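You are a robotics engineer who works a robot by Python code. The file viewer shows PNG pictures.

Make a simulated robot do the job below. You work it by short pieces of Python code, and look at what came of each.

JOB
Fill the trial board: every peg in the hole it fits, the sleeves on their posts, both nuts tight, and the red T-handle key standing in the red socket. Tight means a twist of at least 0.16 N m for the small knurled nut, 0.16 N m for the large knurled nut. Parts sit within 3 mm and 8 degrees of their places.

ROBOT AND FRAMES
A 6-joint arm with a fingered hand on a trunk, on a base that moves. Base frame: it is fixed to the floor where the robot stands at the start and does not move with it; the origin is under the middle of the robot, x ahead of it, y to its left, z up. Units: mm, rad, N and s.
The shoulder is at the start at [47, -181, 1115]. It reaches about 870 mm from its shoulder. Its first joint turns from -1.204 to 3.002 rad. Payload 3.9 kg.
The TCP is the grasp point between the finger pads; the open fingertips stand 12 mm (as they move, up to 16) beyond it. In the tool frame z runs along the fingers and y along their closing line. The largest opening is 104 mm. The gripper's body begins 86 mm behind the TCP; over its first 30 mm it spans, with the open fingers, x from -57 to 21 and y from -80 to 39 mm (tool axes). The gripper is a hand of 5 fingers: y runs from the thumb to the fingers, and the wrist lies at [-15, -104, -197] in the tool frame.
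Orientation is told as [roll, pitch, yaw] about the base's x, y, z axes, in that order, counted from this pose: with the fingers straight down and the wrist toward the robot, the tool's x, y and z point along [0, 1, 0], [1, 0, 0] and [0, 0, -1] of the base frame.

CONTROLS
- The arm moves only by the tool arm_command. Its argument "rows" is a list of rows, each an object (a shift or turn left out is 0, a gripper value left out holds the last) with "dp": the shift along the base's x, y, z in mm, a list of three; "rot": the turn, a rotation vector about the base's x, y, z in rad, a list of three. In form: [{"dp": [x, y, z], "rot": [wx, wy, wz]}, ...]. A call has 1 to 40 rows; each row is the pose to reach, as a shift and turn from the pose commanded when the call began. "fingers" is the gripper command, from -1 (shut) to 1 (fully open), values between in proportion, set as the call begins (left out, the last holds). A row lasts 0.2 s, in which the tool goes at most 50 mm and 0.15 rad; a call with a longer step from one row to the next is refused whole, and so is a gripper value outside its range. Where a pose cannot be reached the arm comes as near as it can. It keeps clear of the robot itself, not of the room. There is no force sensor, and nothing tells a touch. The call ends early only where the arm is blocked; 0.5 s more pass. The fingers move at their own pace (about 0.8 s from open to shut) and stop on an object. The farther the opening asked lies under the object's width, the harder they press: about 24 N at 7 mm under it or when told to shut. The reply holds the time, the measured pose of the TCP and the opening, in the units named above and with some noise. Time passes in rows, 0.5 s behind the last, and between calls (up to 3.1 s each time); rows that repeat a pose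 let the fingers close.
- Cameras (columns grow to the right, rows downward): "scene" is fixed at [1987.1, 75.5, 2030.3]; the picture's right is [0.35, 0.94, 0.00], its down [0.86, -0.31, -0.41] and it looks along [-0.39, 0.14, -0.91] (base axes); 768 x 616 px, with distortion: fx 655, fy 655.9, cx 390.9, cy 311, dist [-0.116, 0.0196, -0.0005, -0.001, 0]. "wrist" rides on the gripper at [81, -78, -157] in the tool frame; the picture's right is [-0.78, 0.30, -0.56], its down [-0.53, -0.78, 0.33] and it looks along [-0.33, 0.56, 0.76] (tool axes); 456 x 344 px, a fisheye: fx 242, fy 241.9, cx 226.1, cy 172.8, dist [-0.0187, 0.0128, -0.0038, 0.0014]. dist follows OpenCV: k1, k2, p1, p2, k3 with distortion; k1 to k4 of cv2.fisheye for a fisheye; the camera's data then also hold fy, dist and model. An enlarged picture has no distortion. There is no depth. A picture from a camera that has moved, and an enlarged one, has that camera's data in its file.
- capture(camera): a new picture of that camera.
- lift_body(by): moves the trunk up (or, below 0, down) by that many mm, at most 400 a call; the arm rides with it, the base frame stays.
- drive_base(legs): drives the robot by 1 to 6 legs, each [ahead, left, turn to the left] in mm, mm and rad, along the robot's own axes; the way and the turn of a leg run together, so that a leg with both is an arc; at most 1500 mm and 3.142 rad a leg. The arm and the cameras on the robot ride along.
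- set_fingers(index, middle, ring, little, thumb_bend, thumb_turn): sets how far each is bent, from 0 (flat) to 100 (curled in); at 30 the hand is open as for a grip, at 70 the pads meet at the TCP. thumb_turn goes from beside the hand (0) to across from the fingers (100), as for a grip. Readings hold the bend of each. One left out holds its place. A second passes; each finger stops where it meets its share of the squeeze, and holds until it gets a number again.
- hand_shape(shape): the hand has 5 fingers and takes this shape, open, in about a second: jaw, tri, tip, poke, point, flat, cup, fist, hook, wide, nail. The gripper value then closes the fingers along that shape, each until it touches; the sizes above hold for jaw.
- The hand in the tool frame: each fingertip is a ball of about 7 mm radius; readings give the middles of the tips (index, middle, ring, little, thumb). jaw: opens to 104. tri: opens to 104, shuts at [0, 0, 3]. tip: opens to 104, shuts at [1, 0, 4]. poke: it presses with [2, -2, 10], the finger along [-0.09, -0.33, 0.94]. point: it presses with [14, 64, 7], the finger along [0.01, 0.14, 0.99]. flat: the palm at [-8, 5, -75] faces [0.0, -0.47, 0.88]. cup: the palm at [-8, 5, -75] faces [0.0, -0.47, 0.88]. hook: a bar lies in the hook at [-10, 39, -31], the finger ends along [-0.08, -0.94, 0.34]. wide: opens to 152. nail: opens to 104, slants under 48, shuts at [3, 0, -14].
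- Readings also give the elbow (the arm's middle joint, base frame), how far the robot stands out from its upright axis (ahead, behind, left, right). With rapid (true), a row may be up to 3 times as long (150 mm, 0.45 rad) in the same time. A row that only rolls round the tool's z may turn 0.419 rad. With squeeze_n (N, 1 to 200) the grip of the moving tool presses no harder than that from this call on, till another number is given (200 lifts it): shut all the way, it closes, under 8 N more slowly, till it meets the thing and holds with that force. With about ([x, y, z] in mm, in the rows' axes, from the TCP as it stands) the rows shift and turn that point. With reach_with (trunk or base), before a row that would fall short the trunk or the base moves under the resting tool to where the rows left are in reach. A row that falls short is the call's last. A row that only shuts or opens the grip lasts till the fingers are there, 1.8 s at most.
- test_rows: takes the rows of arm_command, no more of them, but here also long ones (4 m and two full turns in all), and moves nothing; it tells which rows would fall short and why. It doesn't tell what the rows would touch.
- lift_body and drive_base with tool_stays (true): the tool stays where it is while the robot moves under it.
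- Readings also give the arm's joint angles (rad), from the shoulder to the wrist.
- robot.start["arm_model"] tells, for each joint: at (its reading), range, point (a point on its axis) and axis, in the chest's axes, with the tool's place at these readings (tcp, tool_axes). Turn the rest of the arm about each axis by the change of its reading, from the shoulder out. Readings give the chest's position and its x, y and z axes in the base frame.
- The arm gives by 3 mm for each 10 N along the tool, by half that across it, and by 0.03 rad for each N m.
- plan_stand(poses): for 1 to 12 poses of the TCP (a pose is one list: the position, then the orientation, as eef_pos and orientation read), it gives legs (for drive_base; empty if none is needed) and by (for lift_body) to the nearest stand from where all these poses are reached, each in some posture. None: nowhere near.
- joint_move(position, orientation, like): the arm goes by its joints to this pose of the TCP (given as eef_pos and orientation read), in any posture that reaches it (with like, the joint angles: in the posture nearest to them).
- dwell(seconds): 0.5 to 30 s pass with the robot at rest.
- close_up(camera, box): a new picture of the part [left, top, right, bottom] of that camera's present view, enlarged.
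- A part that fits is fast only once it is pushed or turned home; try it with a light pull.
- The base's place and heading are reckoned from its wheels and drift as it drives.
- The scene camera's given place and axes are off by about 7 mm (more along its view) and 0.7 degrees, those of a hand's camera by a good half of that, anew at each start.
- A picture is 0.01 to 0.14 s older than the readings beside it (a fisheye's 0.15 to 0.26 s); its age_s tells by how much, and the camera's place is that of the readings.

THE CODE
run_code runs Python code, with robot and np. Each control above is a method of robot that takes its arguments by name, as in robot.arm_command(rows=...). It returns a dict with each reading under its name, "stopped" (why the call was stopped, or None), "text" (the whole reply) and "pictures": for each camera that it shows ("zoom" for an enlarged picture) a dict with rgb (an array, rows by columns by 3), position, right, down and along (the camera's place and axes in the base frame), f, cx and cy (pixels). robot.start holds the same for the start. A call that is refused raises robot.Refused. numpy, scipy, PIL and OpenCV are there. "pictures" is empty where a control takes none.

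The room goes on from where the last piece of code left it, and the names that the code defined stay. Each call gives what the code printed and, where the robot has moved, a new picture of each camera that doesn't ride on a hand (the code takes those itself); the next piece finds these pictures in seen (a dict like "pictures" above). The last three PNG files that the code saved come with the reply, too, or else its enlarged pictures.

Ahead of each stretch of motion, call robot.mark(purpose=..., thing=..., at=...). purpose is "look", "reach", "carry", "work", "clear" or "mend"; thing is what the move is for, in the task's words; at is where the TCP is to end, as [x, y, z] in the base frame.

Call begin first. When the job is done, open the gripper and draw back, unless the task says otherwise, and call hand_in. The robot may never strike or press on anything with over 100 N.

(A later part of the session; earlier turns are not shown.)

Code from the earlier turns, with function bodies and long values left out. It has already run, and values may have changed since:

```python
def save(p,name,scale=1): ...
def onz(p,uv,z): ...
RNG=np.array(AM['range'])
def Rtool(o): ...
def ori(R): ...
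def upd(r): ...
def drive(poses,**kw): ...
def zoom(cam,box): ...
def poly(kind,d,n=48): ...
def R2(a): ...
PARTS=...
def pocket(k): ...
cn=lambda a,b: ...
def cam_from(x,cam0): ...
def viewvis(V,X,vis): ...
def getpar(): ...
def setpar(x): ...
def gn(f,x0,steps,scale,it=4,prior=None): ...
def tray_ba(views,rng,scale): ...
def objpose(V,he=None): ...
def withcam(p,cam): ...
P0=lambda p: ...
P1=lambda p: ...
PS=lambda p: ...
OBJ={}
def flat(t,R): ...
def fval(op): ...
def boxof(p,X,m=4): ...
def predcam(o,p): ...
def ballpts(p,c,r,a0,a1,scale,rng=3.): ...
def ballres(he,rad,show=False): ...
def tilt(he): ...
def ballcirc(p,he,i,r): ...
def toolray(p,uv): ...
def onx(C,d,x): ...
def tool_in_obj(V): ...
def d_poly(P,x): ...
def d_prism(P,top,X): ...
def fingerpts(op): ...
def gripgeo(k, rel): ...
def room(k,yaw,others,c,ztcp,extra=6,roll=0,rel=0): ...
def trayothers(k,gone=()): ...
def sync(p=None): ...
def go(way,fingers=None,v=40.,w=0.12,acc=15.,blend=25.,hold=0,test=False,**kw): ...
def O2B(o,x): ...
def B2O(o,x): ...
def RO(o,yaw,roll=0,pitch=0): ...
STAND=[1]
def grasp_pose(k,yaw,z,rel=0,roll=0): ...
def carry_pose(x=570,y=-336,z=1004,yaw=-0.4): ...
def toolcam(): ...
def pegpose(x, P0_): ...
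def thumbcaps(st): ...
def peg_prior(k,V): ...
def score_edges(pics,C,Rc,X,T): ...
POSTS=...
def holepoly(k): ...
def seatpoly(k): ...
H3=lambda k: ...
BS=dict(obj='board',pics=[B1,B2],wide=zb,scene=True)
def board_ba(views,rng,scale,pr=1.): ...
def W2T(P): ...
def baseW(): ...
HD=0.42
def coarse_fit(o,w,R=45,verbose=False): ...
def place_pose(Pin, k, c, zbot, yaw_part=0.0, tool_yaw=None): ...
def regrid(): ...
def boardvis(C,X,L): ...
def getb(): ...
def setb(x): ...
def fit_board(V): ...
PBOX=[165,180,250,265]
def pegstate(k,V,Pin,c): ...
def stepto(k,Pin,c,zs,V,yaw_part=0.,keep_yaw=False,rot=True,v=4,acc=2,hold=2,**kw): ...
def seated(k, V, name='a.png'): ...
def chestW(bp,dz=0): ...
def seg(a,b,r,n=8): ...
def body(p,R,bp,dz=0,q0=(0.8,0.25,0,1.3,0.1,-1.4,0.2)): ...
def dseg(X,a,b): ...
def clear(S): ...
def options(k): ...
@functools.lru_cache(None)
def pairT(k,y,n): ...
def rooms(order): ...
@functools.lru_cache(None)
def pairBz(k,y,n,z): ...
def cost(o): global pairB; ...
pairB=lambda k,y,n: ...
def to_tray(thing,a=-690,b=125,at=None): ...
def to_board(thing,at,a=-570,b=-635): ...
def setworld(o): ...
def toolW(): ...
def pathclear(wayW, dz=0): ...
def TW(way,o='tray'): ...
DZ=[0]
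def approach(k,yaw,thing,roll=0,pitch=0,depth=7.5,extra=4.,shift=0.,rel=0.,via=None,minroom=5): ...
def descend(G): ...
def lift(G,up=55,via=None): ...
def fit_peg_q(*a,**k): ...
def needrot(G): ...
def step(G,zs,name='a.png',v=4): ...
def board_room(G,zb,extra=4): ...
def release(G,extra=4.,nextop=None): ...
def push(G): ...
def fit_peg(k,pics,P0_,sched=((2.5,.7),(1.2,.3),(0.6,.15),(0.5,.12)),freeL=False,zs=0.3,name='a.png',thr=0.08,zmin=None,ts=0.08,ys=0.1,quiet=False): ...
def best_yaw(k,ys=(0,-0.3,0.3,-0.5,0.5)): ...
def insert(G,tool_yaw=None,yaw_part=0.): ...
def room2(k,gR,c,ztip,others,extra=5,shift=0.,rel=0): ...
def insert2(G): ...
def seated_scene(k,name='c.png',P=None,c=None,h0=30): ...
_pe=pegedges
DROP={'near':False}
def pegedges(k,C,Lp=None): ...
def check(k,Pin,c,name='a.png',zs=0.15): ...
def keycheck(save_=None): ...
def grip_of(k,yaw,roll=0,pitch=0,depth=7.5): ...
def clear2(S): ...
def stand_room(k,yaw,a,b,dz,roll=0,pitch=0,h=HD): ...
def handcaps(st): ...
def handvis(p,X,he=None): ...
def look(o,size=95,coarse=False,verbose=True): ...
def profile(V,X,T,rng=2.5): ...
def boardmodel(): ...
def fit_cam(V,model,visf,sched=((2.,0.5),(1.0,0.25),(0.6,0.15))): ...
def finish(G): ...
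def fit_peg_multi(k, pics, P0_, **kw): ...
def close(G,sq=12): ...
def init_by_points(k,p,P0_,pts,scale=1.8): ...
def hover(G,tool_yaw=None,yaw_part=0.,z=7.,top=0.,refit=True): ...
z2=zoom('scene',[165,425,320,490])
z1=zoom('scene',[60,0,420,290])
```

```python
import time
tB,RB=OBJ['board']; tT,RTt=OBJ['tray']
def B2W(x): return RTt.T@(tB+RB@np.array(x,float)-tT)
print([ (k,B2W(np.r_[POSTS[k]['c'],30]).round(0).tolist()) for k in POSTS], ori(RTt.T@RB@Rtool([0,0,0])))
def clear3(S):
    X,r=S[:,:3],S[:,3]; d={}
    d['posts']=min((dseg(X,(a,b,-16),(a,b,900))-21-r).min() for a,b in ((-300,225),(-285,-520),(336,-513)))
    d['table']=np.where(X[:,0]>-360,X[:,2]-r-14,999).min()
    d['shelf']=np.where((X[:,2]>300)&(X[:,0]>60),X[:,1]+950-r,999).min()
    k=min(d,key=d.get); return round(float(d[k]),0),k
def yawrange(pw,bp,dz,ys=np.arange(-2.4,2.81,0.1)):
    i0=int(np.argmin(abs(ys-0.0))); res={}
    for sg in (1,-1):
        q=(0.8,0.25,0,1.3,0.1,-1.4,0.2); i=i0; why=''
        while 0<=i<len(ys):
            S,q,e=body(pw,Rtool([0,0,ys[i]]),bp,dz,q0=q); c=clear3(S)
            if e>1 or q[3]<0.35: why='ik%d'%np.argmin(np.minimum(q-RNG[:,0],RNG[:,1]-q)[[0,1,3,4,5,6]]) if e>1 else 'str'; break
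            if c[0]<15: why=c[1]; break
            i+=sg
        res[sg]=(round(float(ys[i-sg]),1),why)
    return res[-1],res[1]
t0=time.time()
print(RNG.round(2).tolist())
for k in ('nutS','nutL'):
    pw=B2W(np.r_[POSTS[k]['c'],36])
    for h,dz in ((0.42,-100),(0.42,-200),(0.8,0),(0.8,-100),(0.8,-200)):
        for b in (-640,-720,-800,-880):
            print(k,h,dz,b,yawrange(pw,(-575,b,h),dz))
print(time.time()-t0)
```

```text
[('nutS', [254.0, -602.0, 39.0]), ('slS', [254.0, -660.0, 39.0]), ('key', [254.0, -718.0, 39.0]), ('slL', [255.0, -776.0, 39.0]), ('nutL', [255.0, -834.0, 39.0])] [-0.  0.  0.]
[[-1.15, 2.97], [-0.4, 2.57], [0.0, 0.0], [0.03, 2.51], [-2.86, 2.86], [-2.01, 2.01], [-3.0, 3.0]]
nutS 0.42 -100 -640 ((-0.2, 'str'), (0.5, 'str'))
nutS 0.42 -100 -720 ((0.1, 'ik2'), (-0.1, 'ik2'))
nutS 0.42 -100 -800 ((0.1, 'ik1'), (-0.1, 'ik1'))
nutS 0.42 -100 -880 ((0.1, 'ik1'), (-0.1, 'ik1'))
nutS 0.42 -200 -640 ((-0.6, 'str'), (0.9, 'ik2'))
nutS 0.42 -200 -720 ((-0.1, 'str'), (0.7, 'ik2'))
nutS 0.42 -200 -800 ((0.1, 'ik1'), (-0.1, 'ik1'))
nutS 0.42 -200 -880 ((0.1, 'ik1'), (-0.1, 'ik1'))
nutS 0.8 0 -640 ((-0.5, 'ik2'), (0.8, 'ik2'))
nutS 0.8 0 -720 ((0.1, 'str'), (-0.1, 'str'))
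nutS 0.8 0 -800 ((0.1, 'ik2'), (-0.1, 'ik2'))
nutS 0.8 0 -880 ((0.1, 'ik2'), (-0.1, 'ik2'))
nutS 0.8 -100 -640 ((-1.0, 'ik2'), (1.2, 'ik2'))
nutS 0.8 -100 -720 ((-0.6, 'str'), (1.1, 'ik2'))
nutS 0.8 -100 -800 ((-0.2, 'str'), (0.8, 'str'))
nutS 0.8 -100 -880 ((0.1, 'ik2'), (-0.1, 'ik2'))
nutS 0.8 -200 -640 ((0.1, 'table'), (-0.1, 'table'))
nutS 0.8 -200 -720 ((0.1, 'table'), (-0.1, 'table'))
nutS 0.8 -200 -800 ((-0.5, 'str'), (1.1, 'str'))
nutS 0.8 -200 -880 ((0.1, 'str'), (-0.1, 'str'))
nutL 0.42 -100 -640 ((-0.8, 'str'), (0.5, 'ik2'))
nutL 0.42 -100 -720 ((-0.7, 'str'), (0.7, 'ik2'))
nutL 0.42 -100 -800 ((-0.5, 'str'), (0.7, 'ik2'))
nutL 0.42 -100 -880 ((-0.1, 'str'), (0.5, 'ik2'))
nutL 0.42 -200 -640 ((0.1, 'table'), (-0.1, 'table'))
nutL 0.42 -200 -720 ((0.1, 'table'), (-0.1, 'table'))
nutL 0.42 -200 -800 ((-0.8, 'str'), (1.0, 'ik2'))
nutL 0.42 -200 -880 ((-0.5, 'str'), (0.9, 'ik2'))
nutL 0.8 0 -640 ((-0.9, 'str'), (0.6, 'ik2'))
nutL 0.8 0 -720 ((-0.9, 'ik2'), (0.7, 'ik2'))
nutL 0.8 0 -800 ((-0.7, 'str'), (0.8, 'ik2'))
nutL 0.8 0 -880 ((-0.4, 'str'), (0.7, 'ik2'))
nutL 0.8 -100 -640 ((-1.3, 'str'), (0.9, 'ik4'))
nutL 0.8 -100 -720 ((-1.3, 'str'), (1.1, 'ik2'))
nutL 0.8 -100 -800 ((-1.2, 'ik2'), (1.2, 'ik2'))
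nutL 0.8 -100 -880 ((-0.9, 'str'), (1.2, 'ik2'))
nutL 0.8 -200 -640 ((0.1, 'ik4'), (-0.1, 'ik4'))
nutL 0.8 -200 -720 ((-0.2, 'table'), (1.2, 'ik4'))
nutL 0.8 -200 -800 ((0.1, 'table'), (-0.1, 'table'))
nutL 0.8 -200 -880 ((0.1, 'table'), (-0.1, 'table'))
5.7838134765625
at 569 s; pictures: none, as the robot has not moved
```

```python
for k in ('nutS','nutL'):
    pw=B2W(np.r_[POSTS[k]['c'],36])
    for h,dz in ((0.7,0),(0.7,-60),(0.7,-120),(0.9,0),(0.9,-60),(0.9,-120),(1.1,0),(1.1,-60),(1.1,-120),(1.3,-60)):
        print(k,h,dz,' | '.join('%d: %s %s %s %s'%(b,*sum(yawrange(pw,(-565,b,h),dz),())) for b in (-560,-620,-680,-740,-800)))
# column outline
p=z1; cam=withcam(p,BS['cam'])
uvs=np.array([(400,350),(490,358),(700,245),(730,190),(310,215),(610,30)])/1.3
bw=baseW()
for z in (100,150,200,250):
    X=np.array([B2W(onz(cam,u,z)) for u in uvs]); print(z,((X[:,:2]-bw[:2])@R2(bw[2])).round(0).tolist())
```

```text
nutS 0.7 0 -560: -0.7 str 0.8 ik2 | -620: -0.5 ik2 0.7 str | -680: -0.1 str 0.6 ik2 | -740: 0.1 ik2 -0.1 ik2 | -800: 0.1 ik2 -0.1 ik2
nutS 0.7 -60 -560: -1.0 str 1.0 str | -620: -0.8 str 1.0 str | -680: -0.6 ik2 1.0 ik2 | -740: -0.2 str 0.8 ik2 | -800: 0.1 ik2 -0.1 ik2
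nutS 0.7 -120 -560: -1.0 posts 1.2 ik2 | -620: -1.0 str 1.2 ik2 | -680: -0.8 str 1.2 ik2 | -740: -0.5 str 1.1 ik2 | -800: -0.2 ik2 0.9 ik2
nutS 0.9 0 -560: -1.0 str 1.0 ik2 | -620: -0.8 str 1.0 ik2 | -680: -0.6 str 1.0 ik2 | -740: -0.3 str 0.8 ik2 | -800: 0.1 ik2 -0.1 ik2
nutS 0.9 -60 -560: -1.0 posts 1.2 ik2 | -620: -1.0 posts 1.3 ik2 | -680: -0.9 str 1.2 ik2 | -740: -0.6 str 1.1 ik2 | -800: -0.3 str 1.0 ik2
nutS 0.9 -120 -560: -1.0 posts 1.4 ik4 | -620: -1.0 posts 1.4 ik2 | -680: -1.0 posts 1.4 ik4 | -740: -0.9 ik2 1.3 ik2 | -800: -0.6 ik2 1.2 ik2
nutS 1.1 0 -560: 0.1 ik0 -0.1 ik0 | -620: -1.0 posts 1.2 ik2 | -680: -0.9 str 1.2 ik2 | -740: -0.7 ik2 1.1 ik2 | -800: -0.3 str 0.9 str
nutS 1.1 -60 -560: 0.1 ik2 -0.1 ik2 | -620: 0.1 ik4 -0.1 ik4 | -680: -1.0 posts 1.4 ik4 | -740: -0.9 str 1.3 ik2 | -800: -0.6 str 1.2 ik2
nutS 1.1 -120 -560: 0.1 ik4 -0.1 ik4 | -620: 0.1 ik4 -0.1 ik4 | -680: 0.1 ik4 -0.1 ik4 | -740: -1.0 posts 1.5 ik4 | -800: -0.8 str 1.4 ik4
nutS 1.3 -60 -560: 0.1 ik2 -0.1 ik2 | -620: 0.1 ik2 -0.1 ik2 | -680: 0.1 ik4 -0.1 ik4 | -740: 0.1 ik4 -0.1 ik4 | -800: -0.9 ik2 1.4 ik2
nutL 0.7 0 -560: -0.9 ik2 0.3 ik2 | -620: -0.9 str 0.5 ik2 | -680: -0.9 str 0.7 ik2 | -740: -0.8 str 0.7 str | -800: -0.6 str 0.8 ik2
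nutL 0.7 -60 -560: -1.2 ik2 0.6 ik2 | -620: -1.2 str 0.8 ik2 | -680: -1.2 ik2 0.9 ik2 | -740: -1.1 str 1.0 ik2 | -800: -1.0 ik2 1.0 str
nutL 0.7 -120 -560: -1.4 ik2 0.7 ik2 | -620: -1.4 str 0.9 ik2 | -680: -1.4 ik2 1.1 ik4 | -740: -1.3 str 1.2 ik4 | -800: -1.2 ik2 1.2 ik2
nutL 0.9 0 -560: -1.1 str 0.5 ik2 | -620: -1.2 ik2 0.7 ik2 | -680: -1.2 ik2 0.8 ik2 | -740: -1.1 str 1.0 ik2 | -800: -1.0 ik2 1.0 ik2
nutL 0.9 -60 -560: 0.1 ik0 -0.1 ik0 | -620: 0.1 ik0 -0.1 ik0 | -680: 0.1 ik0 -0.1 ik0 | -740: -1.3 str 1.2 ik2 | -800: -1.2 str 1.2 ik2
nutL 0.9 -120 -560: 0.1 ik4 -0.1 ik4 | -620: 0.1 ik4 -0.1 ik4 | -680: 0.1 ik4 -0.1 ik4 | -740: 0.1 ik4 -0.1 ik4 | -800: -1.4 str 1.4 ik4
nutL 1.1 0 -560: 0.1 ik3 -0.1 ik3 | -620: 0.1 ik3 -0.1 ik3 | -680: 0.1 ik0 -0.1 ik0 | -740: 0.1 ik0 -0.1 ik0 | -800: 0.1 ik0 -0.1 ik0
nutL 1.1 -60 -560: 0.1 ik2 -0.1 ik2 | -620: 0.1 ik2 -0.1 ik2 | -680: 0.1 ik2 -0.1 ik2 | -740: 0.1 ik2 -0.1 ik2 | -800: 0.1 ik4 -0.1 ik4
nutL 1.1 -120 -560: 0.1 ik2 -0.1 ik2 | -620: 0.1 ik2 -0.1 ik2 | -680: 0.1 ik4 -0.1 ik4 | -740: 0.1 ik4 -0.1 ik4 | -800: 0.1 ik4 -0.1 ik4
nutL 1.3 -60 -560: 0.1 ik2 -0.1 ik2 | -620: 0.1 ik2 -0.1 ik2 | -680: 0.1 ik4 -0.1 ik4 | -740: 0.1 ik4 -0.1 ik4 | -800: 0.1 ik2 -0.1 ik2
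100 [[60.0, -141.0], [110.0, -82.0], [102.0, 129.0], [62.0, 184.0], [-118.0, -138.0], [-170.0, 195.0]]
150 [[106.0, -150.0], [154.0, -93.0], [146.0, 108.0], [108.0, 161.0], [-64.0, -146.0], [-114.0, 172.0]]
200 [[153.0, -158.0], [198.0, -105.0], [191.0, 88.0], [154.0, 138.0], [-10.0, -155.0], [-57.0, 148.0]]
250 [[199.0, -167.0], [242.0, -116.0], [235.0, 67.0], [200.0, 115.0], [44.0, -164.0], [-1.0, 125.0]]
at 569 s; pictures: none, as the robot has not moved
```

```python
def to_board(thing,at,a=-550,b=-660,h=0.7):
    robot.mark(purpose='carry',thing=thing,at=[float(x) for x in O2B('board',at)])
    drive([W2T((-1085,-130,HD)),W2T((-1085,b,HD)),W2T((-760,b,HD)),W2T((a,b,h))]); upd(robot.dwell(seconds=0.5)); STAND[0]+=1
    V=look('board',coarse=True,size=90); setworld('board'); print('base',baseW()); return V
V=to_tray('large sleeve',a=-720,b=140,at=np.r_[pocket('slL'),20])
G=approach('slL',0.3,'large sleeve',extra=5)
a=zoom('wrist',PBOX); save(a,'a.png',1.8)
```

```text
coarse tray score 0.245 [-0.01 -6.67  2.  ]
tray n 883 res 0.23 tool [-49.3   50.77 208.54] [-0.003, -0.005, 0.001] | obj [1460.74  890.1   794.08] [0.0019, 0.003, -0.0533]
base [-707.72  134.      0.4 ]
room (18.0, 'table') 
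tray n 511 res 0.13 tool [-20.29 118.22  40.73] [0.001, 0.007, 0.3] | obj [1460.57  889.93  794.13] [0.0005, -0.002, -0.051]
at 580 s; pictures: scene, a.png
```

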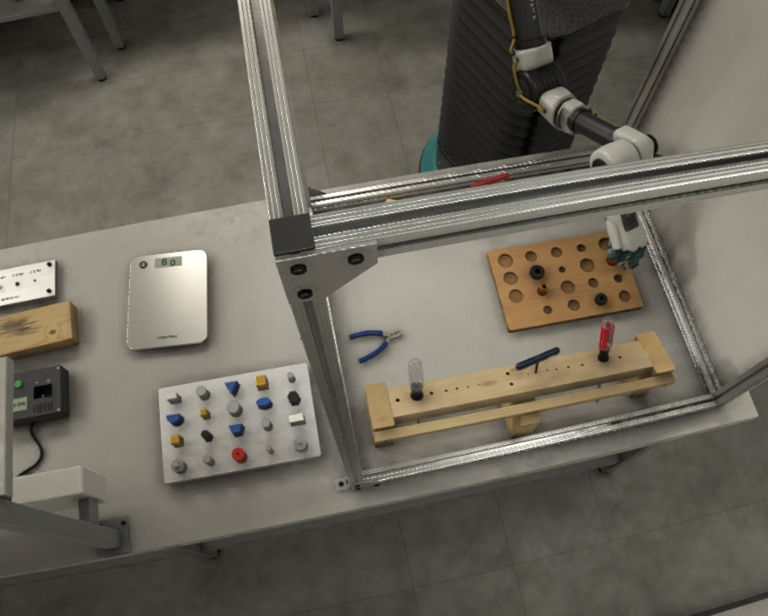

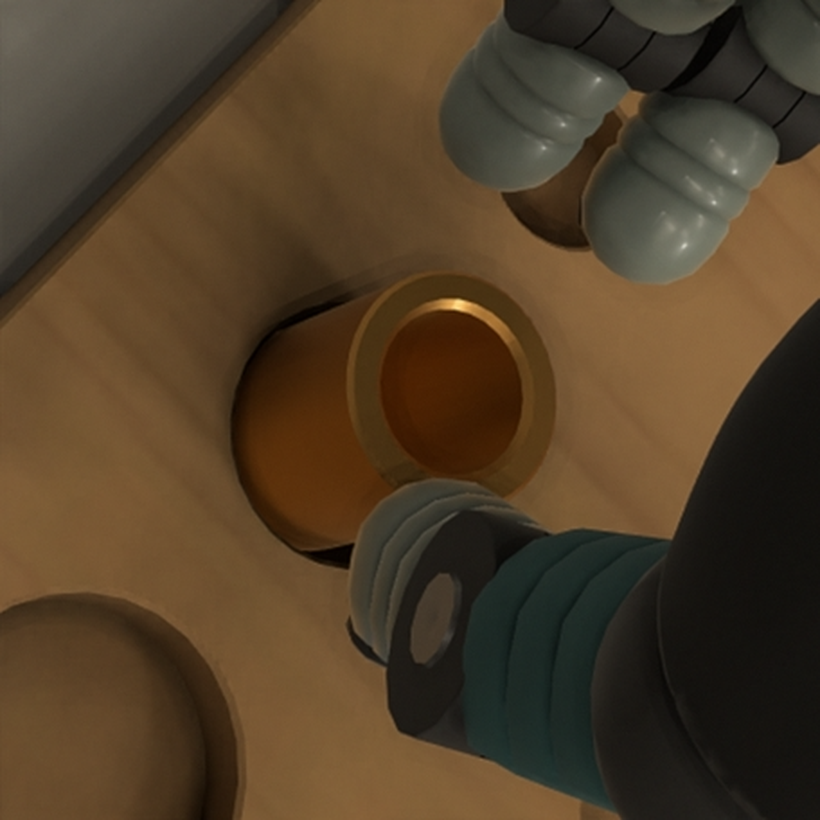

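```python
PARTS['slL']['cham']=0.3; PARTS['slS']['cham']=0.3
descend(G); close(G)
```

```text
tray n 410 res 0.15 tool [-21.92 117.02  20.6 ] [-0.002, -0.003, 0.3] | obj [1460.23  890.49  794.74] [-0.0004, 0.001, -0.055]
want [-22.28 117.28  20.  ] tips [  9.8  19.6   4.6  -9.4  19.6   4.7  -0.3 -20.4   3.1]
tray n 401 res 0.12 tool [-22.74 116.9   19.92] [-0.003, -0.003, 0.3] | obj [1460.98  890.85  794.83] [0.0014, 0.0013, -0.0547]
open 14.3 tips [  9.4  14.3   3.8  -9.9  14.8   4.    0.5 -14.8   3.1]
peg slL top [ 0.22  1.01 -4.04] bottom [ 0.3   0.49 27.95] turn [0.014, -0.001, -0.0]  sil 17/0.03 top 40/0.02
turned in the grip by [0.014, -0.001, -0.0]
at 583 s; pictures: scene, a.png
```

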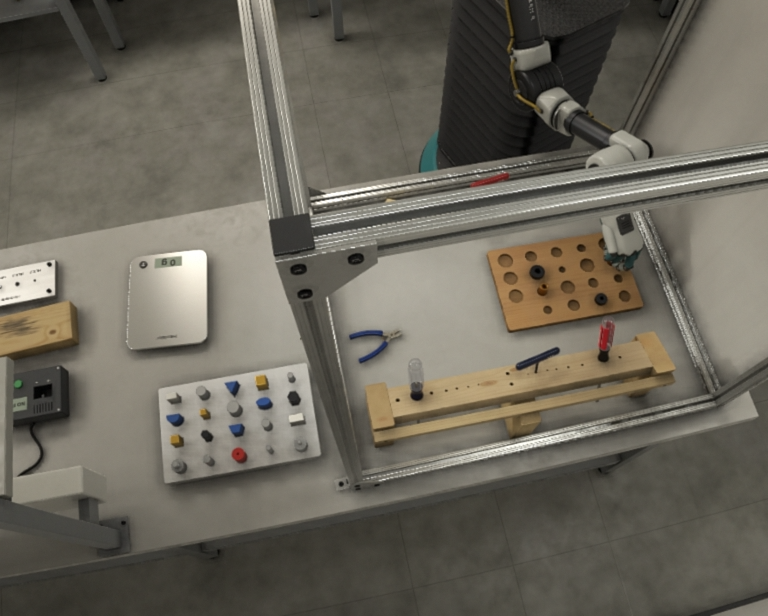

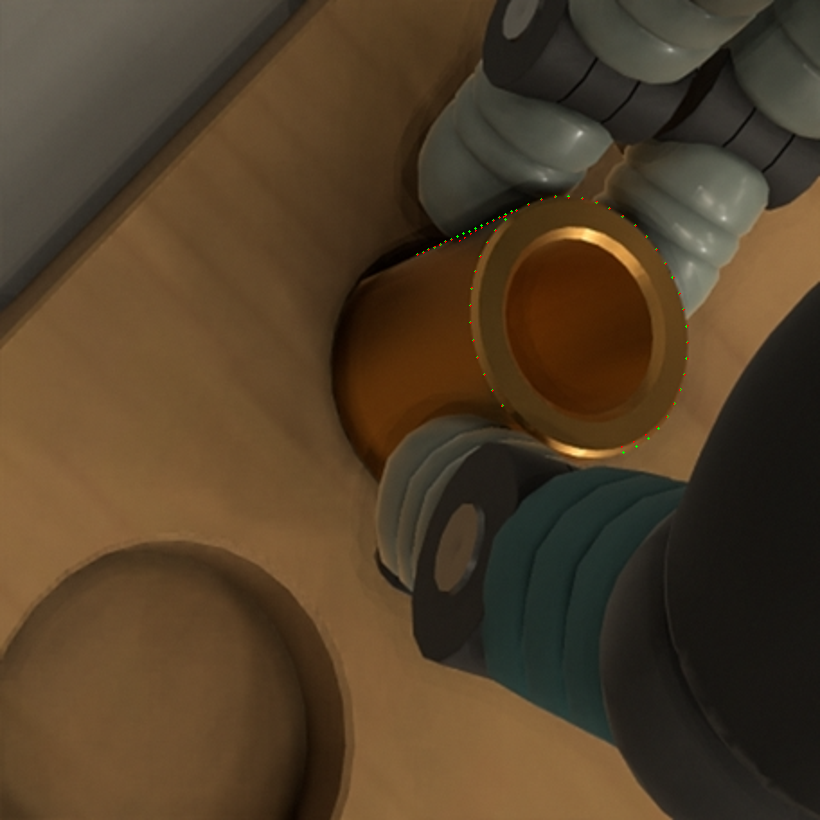

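```python
PARTS['slL']['cham']=0.6
lift(G); a=zoom('wrist',PBOX); P_,L_=fit_peg('slL',[a],G['P'],freeL=True,zs=0.1,name='a.png')
```

```text
room on the way up (29.0, 'table')
peg slL top [-0.07  1.26 -4.03] bottom [-0.05  0.64 27.97] turn [0.003, -0.002, -0.0]  bot 16/0.02 sil 26/0.01 top 40/0.03
open 15.0
peg slL top [-0.4   1.62 -4.02] bottom [ 0.6  -0.12 26.7 ] turn [0.037, 0.032, -0.0] len 30.8 bot 16/0.03 sil 26/0.01 top 42/0.04
at 586 s; pictures: scene, b.png, a.png
```

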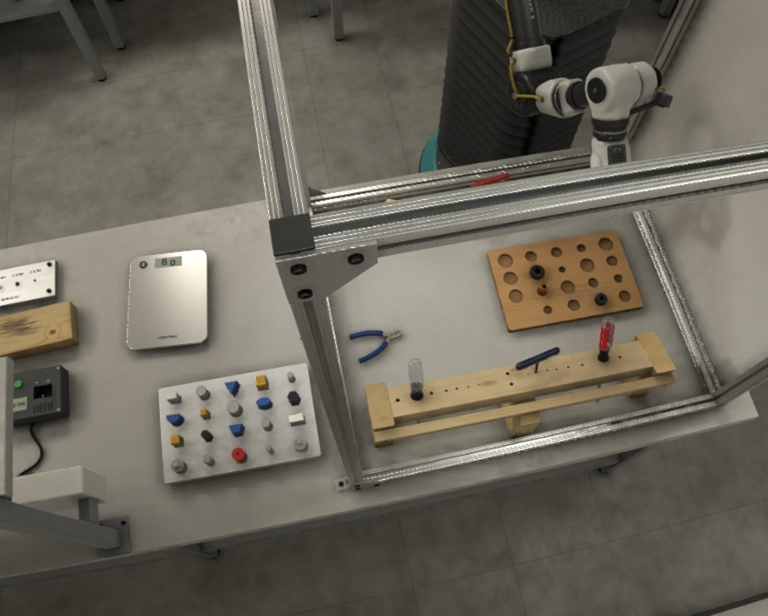

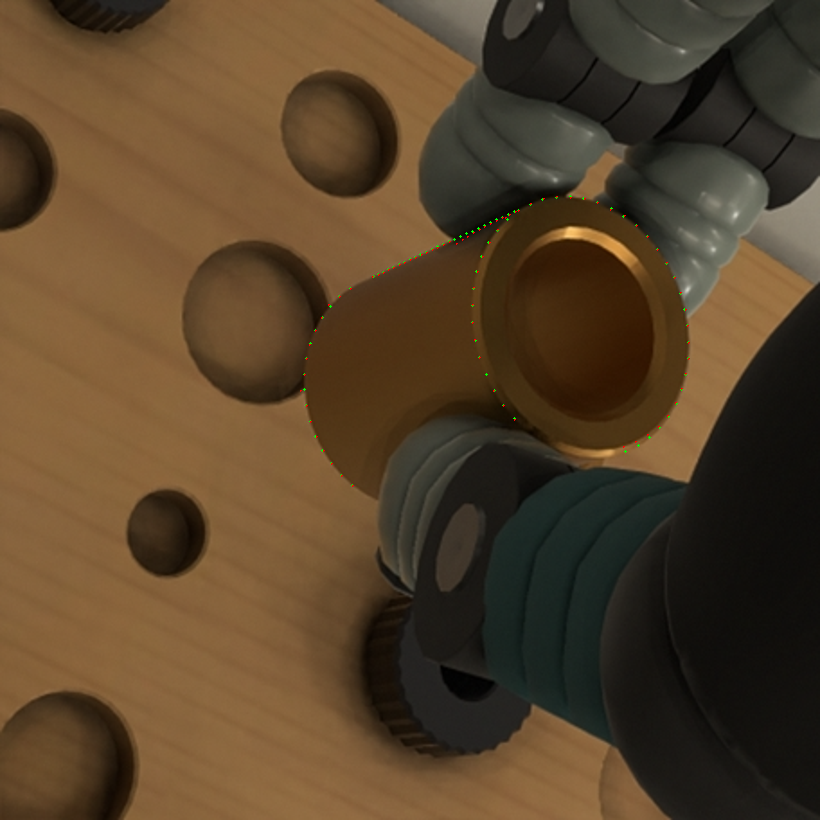

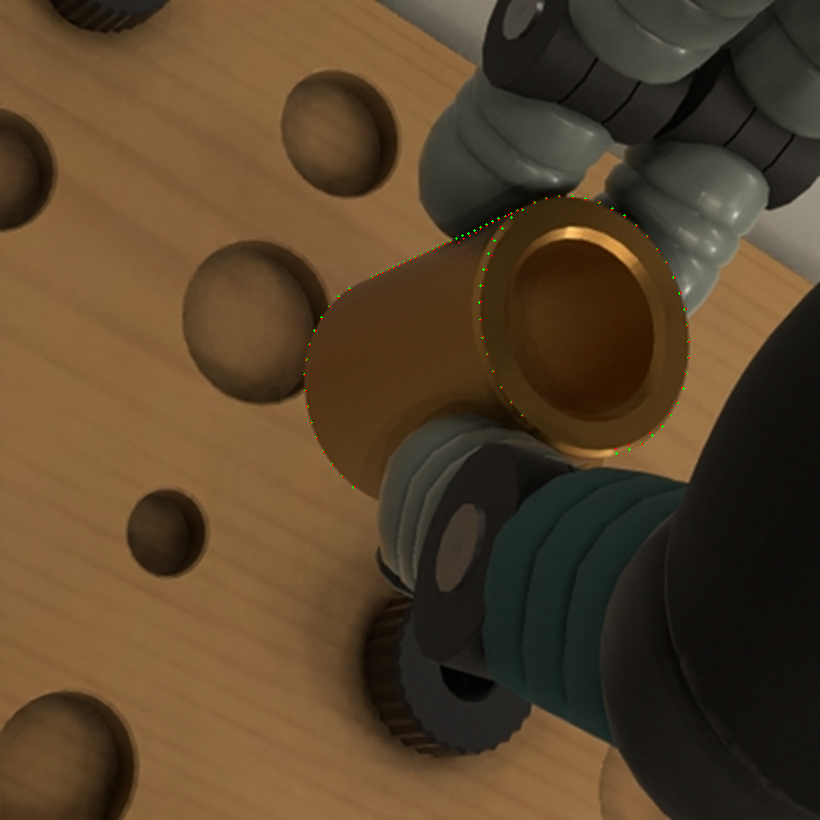

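```python
V=to_board('large sleeve',np.r_[POSTS['slL']['c'],28])
save(V['plain'],'a.png',2)
for yaw in (0,0.15,0.3):
    R=Rtool([0,0,yaw]); c=POSTS['slL']['c']
    print(yaw,go(TW([(np.r_[c,110],R),(np.r_[c,26],R)],'board'),test=True)['text'][:150])
```

```text
STOPPED: stopped in leg 4: the robot was blocked (the scanner: something stands in the base's way); the commanded pose is now the measured one
coarse board score 0.238 [ 0.01 14.67 -2.67]
board n 317 res 0.07 tool [-89.39 164.35 200.36] [0.0, -0.002, 0.285] | obj [1620.53  160.11  804.96] [0.0016, 0.0008, -0.048]
base [-557.52 -655.87    0.68]
0 every row is in reach
fingertips at the last pose, as now bent (base frame): [[1697.0, -161.0, 825.0], [1694.0, -179.0, 825.0], [1672.0, -191.0, 894.0
0.15 every row is in reach
fingertips at the last pose, as now bent (base frame): [[1696.0, -159.0, 825.0], [1696.0, -177.0, 825.0], [1676.0, -192.0, 894.0
0.3 every row is in reach
fingertips at the last pose, as now bent (base frame): [[1694.0, -157.0, 825.0], [1697.0, -175.0, 825.0], [1679.0, -193.0, 894.0
at 601 s; pictures: scene, a.png
```

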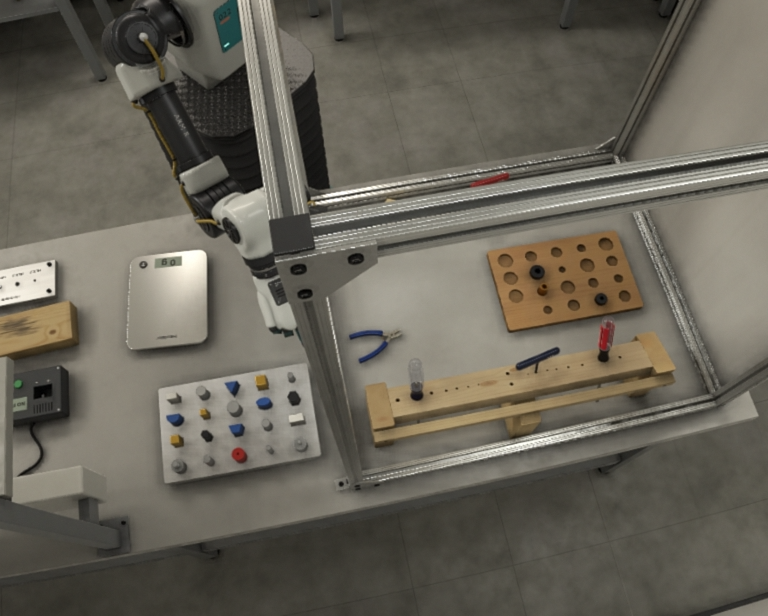

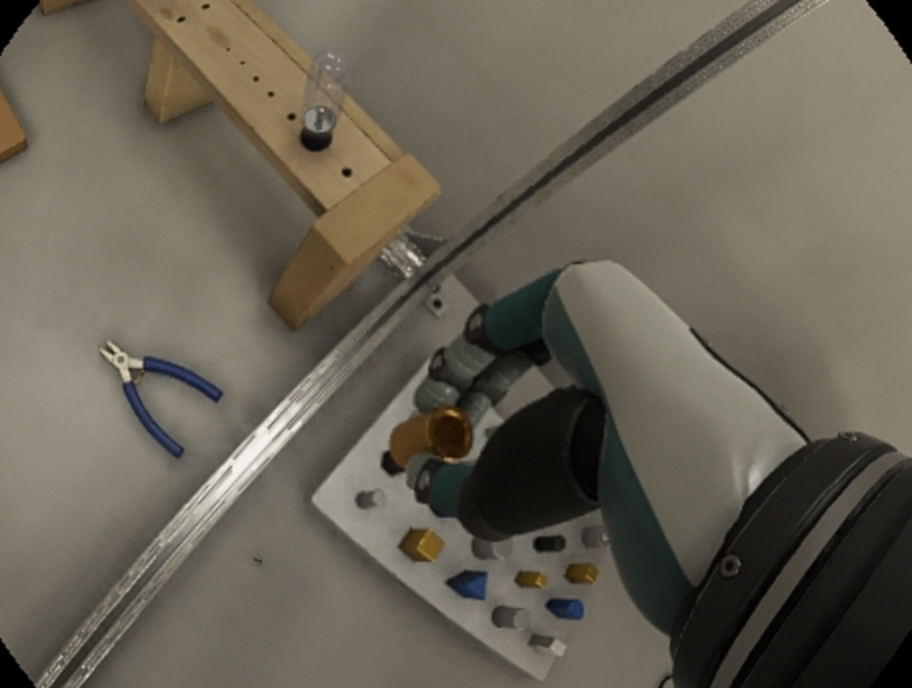

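```python
def to_board(thing,at,a=-570,b=-660,h=0.68):
    robot.mark(purpose='carry',thing=thing,at=[float(x) for x in O2B('board',at)])
    drive([W2T((-1085,-130,HD)),W2T((-1085,b,HD)),W2T((-760,b,HD)),W2T((a,b,h))]); upd(robot.dwell(seconds=0.5)); STAND[0]+=1
    V=look('board',coarse=True,size=90); setworld('board'); print('base',baseW()); return V
def pegedges(k,C,Lp=None):
    X,T,L=_pe(k,C,Lp)
    if (DROP['near'] and PARTS[k]['kind'] not in('round',)) or k in ('slL','slS'):
        n=np.c_[T[:,1],-T[:,0]]; d=C[:2]-X[:,:2]; fr=(d*n).sum(1)/np.linalg.norm(d,axis=1)>0.15
        ok=~((L=='top')&fr); return X[ok],T[ok],L[ok]
    return X,T,L
hover(G,tool_yaw=0.1,top=35,z=6)
```

```text
peg slL top [-0.47  1.08 -4.02] bottom [-0.1   0.53 27.97] turn [-0.002, 0.011, -0.0]  bot 17/0.01 sil 26/0.06 top 27/0.03
peg slL top [-0.17  1.06 -4.01] bottom [ 0.03  0.44 27.99] turn [0.002, -0.005, 0.0]  bot 16/0.06 sil 28/0.04 top 28/0.03
  board n 428 res 0.06 tool [ 67.43 -59.47  68.94] [-0.006, -0.021, 0.1] open 14.5
  -> slL bottom off [-2.01 -1.52 40.97] top off [-2.06 -1.52 72.97] yaw -0.204
at 604 s; pictures: scene, a.png
```

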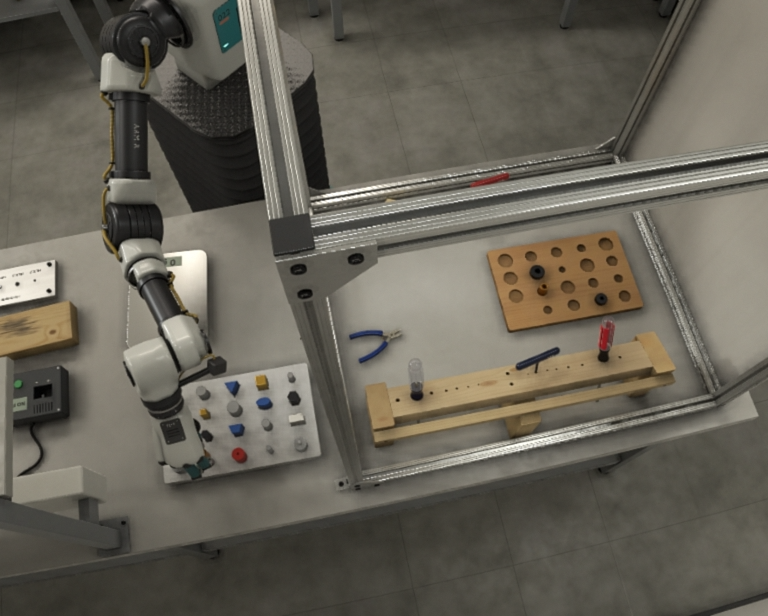

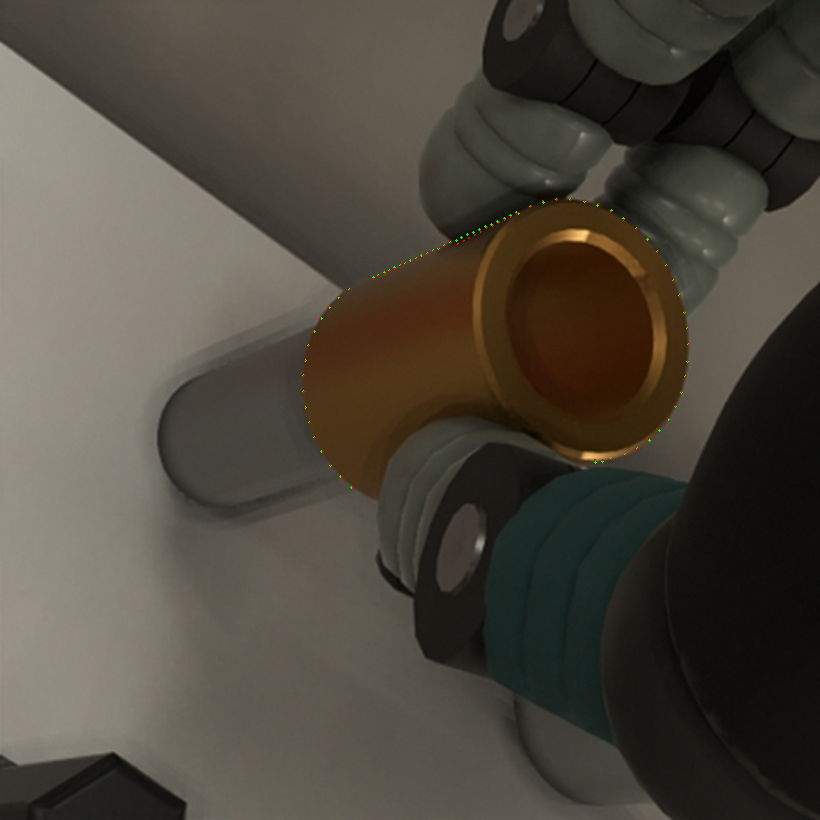

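```python
step(G,[38,35.0]); print(G['s'])
```

```text
peg slL top [-0.18  1.06 -3.99] bottom [ 0.01  0.44 28.  ] turn [0.0, -0.0, 0.0]  bot 16/0.07 sil 28/0.07 top 28/0.03
  board n 419 res 0.06 tool [ 69.47 -57.17  62.69] [-0.009, -0.019, 0.1] open 14.5
  -> slL bottom off [-0.01  0.7  34.71] top off [-0.01  0.79 66.71] yaw -0.204
(array([-0.01,  0.7 , 34.71]), array([-0.01,  0.79, 66.71]), np.float64(-0.20427067201738344))
at 605 s; pictures: scene, a.png
```

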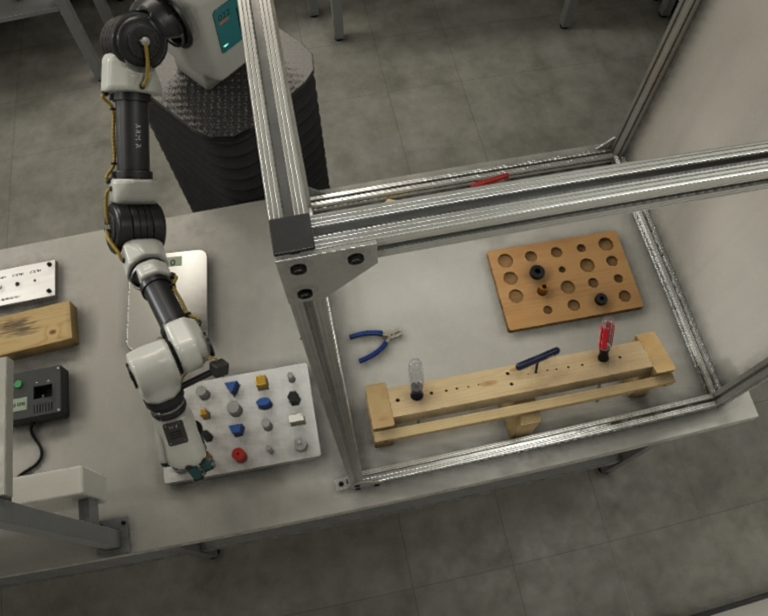

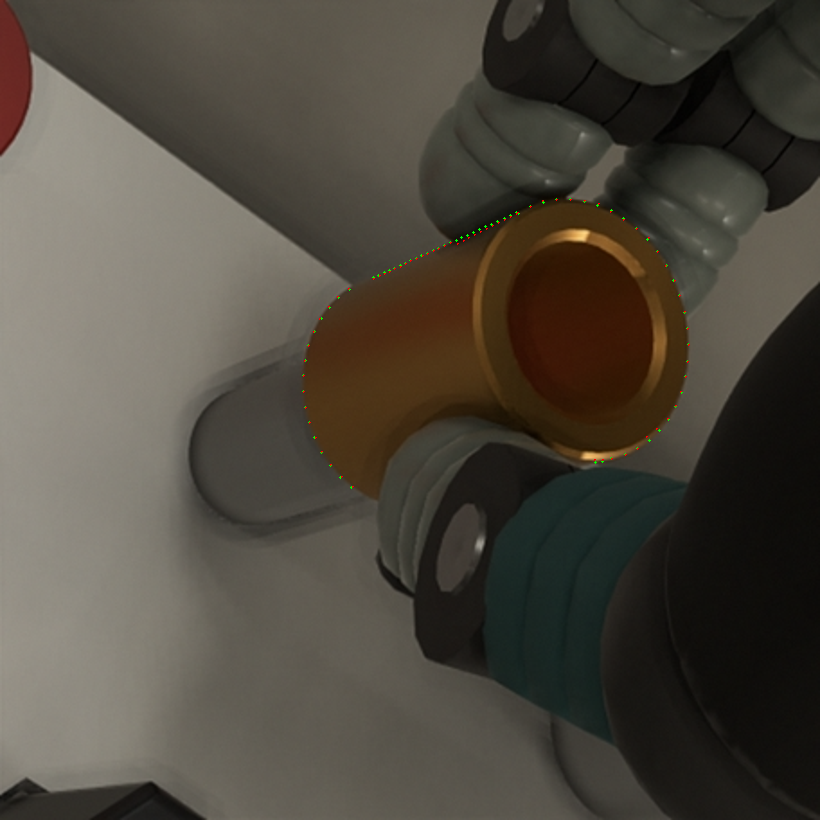

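```python
def slide(G,z1=27.,z2=-0.5):
    k=G['k']; robot.mark(purpose='work',thing=G['thing'],at=[float(a) for a in O2B('board',np.r_[G['c'],28])])
    step(G,[33,z1],v=4); b,t,y=G['s']
    if b[2]>z1+1.5 or np.linalg.norm(b[:2])>1.6 or np.linalg.norm(t[:2])>2.2: print('NOT ON'); return False
    stepto(k,G['P'],G['c'],[z2],G['V'],G['yp'],keep_yaw=True,rot=False,v=7,acc=2.5)
    G['V'],G['P'],G['s']=check(k,G['P'],G['c'],name='b.png'); return G['s'][0][2]<1.5
print(slide(G))
```

```text
peg slL top [-0.2   1.05 -3.98] bottom [ 0.08  0.54 28.02] turn [-0.004, 0.003, 0.0]  bot 16/0.04 sil 28/0.14 top 28/0.03
  board n 411 res 0.07 tool [ 68.79 -58.07  55.39] [-0.008, -0.02, 0.1] open 14.5
  -> slL bottom off [-0.56 -0.11 27.39] top off [-0.7  -0.14 59.39] yaw -0.204
peg slL top [-0.3   1.3  -3.97] bottom [ 0.1   0.54 28.02] turn [0.008, 0.004, 0.0]  bot 18/0.03 sil 27/0.16 top 28/0.02
  board n 392 res 0.06 tool [ 68.74 -58.46  27.83] [-0.008, -0.02, 0.1] open 14.1
  -> slL bottom off [-0.64 -0.47 -0.17] top off [-0.49 -0.61 31.83] yaw -0.204
True
at 608 s; pictures: scene, a.png, b.png
```

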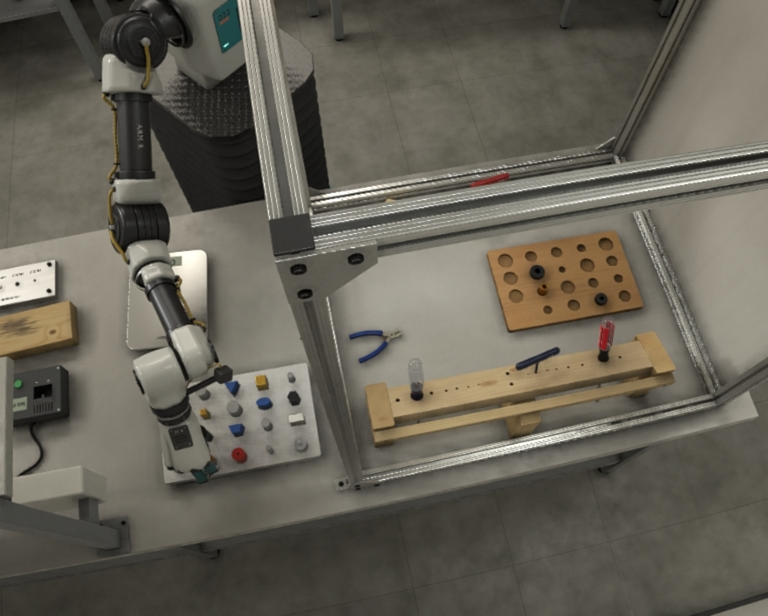

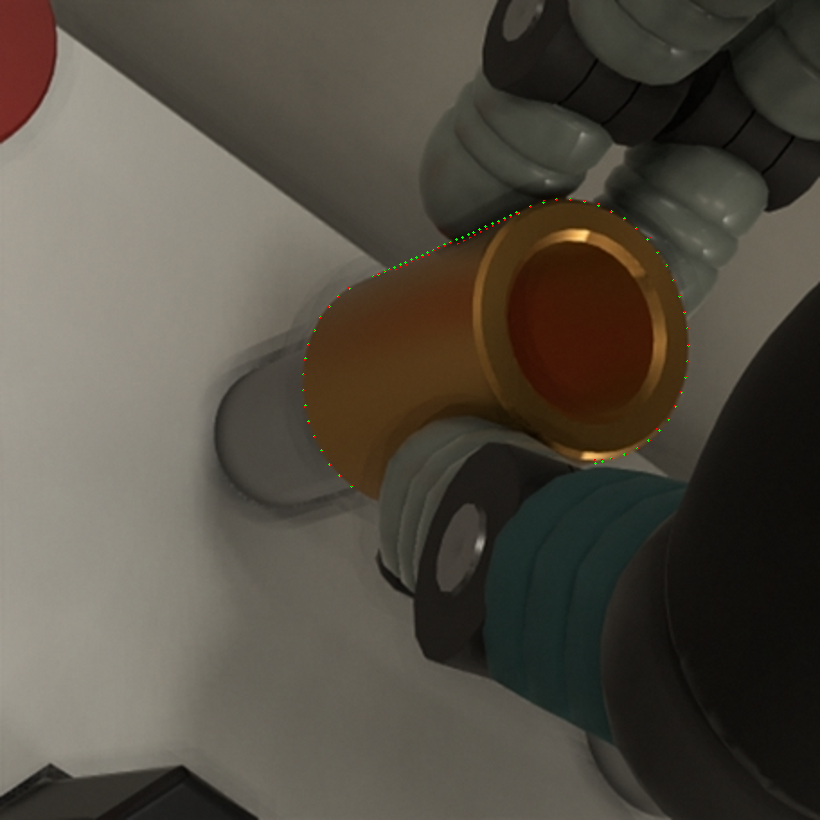

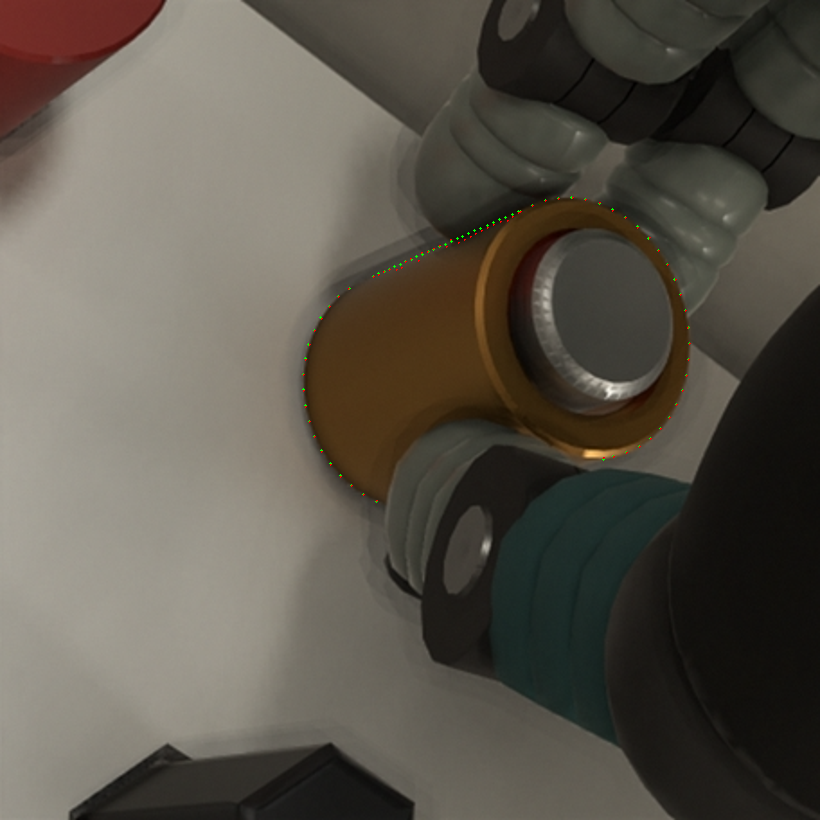

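```python
def to_tray(thing,a=-690,b=125,at=None):
    robot.mark(purpose='reach',thing=thing,at=[float(x) for x in (O2B('tray',at) if at is not None else O2B('tray',[0,0,200]))])
    b0=baseW(); drive(([W2T((-760,b0[1],HD))] if b0[2]>HD+0.08 else [])+[W2T((-1085,b0[1],HD)),W2T((-1085,-130,HD)),W2T((a,b,HD))]); upd(robot.dwell(seconds=0.5)); STAND[0]+=1
    V=look('tray',coarse=True,size=90); setworld('tray'); print('base',baseW()); return V
POSTS['slL']['on']=(23,36)
V=release(G,extra=5)
h=seated_scene('slL',P=poly('round',[23.])+POSTS['slL']['c'],c=POSTS['slL']['c'],h0=32)
for yaw in (-0.3,0,0.3):
    print(yaw,room('slS',yaw,trayothers('slS'),pocket('slS'),20),[ (a_,b_,stand_room('slS',yaw,a_,b_,0)) for a_,b_ in ((-690,155),(-690,125),(-720,155))])
```

```text
open 26.1 [  9.2  19.4   4.3  -9.2  21.    4.    0.3 -21.8   3.3]
board n 362 res 0.07 tool [-86.42 162.45 199.48] [-0.009, 0.003, 0.273] | obj [1619.22  159.25  803.57] [0.0003, 0.0027, -0.0494]
scene: top of slL at 33.0 score 0.77
-0.3 (np.float64(1.1971521466477757), 'nutL') [(-690, 155, (14.0, 'key')), (-690, 125, (12.0, 'key')), (-720, 155, (23.0, 'key'))]
0 (np.float64(-0.5357656342837132), 'nutL') [(-690, 155, (-4.0, 'key')), (-690, 125, (-7.0, 'key')), (-720, 155, (4.0, 'key'))]
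0.3 (np.float64(0.6057110265057268), 'nutL') [(-690, 155, (-10.0, 'key')), (-690, 125, (-13.0, 'key')), (-720, 155, (-3.0, 'key'))]
at 612 s; pictures: scene, c.png
```

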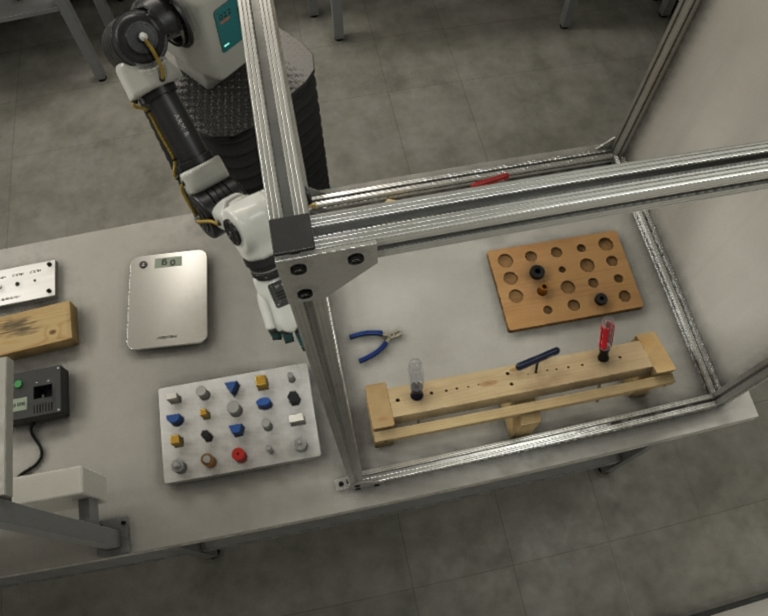

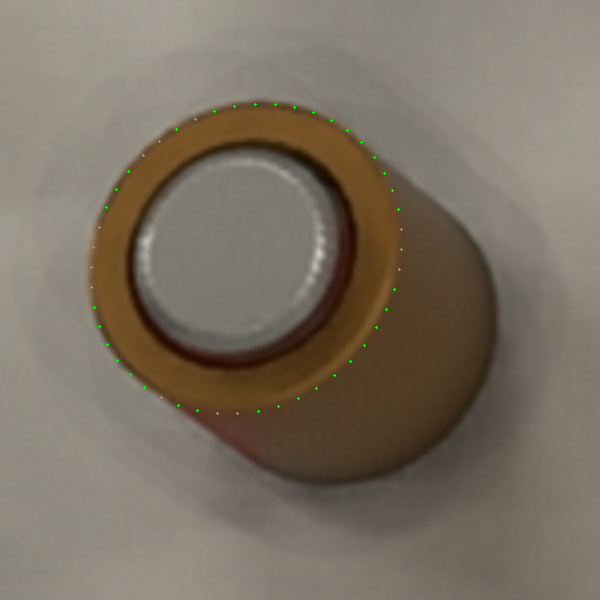

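```python
for yaw in (-0.4,-0.55,-0.7):
  for depth in (7.5,6.5):
    gp,gR=grip_of('slS',yaw,0,0,depth)
    print(yaw,depth,room2('slS',gR,pocket('slS')+PARTS['slS']['off'],24-depth,trayothers('slS'),extra=4),[ (a_,b_,stand_room('slS',yaw,a_,b_,0)) for a_,b_ in ((-690,155),(-710,155),(-730,155),(-710,125))])
```

```text
-0.4 7.5 (2.6, 'nutL') [(-690, 155, (22.0, 'key')), (-710, 155, (28.0, 'key')), (-730, 155, (34.0, 'key')), (-710, 125, (25.0, 'key'))]
-0.4 6.5 (3.1, 'nutL') [(-690, 155, (22.0, 'key')), (-710, 155, (28.0, 'key')), (-730, 155, (34.0, 'key')), (-710, 125, (25.0, 'key'))]
-0.55 7.5 (4.7, 'nutL') [(-690, 155, (34.0, 'key')), (-710, 155, (39.0, 'key')), (-730, 155, (45.0, 'key')), (-710, 125, (36.0, 'key'))]
-0.55 6.5 (5.1, 'nutL') [(-690, 155, (34.0, 'key')), (-710, 155, (39.0, 'key')), (-730, 155, (45.0, 'key')), (-710, 125, (36.0, 'key'))]
-0.7 7.5 (7.2, 'nutL') [(-690, 155, (45.0, 'key')), (-710, 155, (51.0, 'key')), (-730, 155, (57.0, 'key')), (-710, 125, (48.0, 'key'))]
-0.7 6.5 (7.6, 'nutL') [(-690, 155, (45.0, 'key')), (-710, 155, (51.0, 'key')), (-730, 155, (57.0, 'key')), (-710, 125, (48.0, 'key'))]
at 612 s; pictures: none, as the robot has not moved
```

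```python
V=to_tray('small sleeve',a=-715,b=150,at=np.r_[pocket('slS'),20])
G=approach('slS',-0.55,'small sleeve',extra=4.5,depth=7.)
a=zoom('wrist',PBOX); save(a,'a.png',1.8)
```

```text
coarse tray score 0.245 [  0.   -11.33   2.67]
tray n 698 res 0.23 tool [-64.03  98.94 208.98] [-0.007, 0.001, 0.023] | obj [1463.33  890.17  794.59] [0.0002, 0.0038, -0.0506]
base [-721.81  169.95    0.43]
room (18.0, 'table') 
tray n 707 res 0.19 tool [ 18.41 -56.79  40.82] [-0.003, 0.002, -0.544] | obj [1463.56  891.4   793.9 ] [0.0022, -0.0018, -0.0534]
at 624 s; pictures: scene, a.png
```

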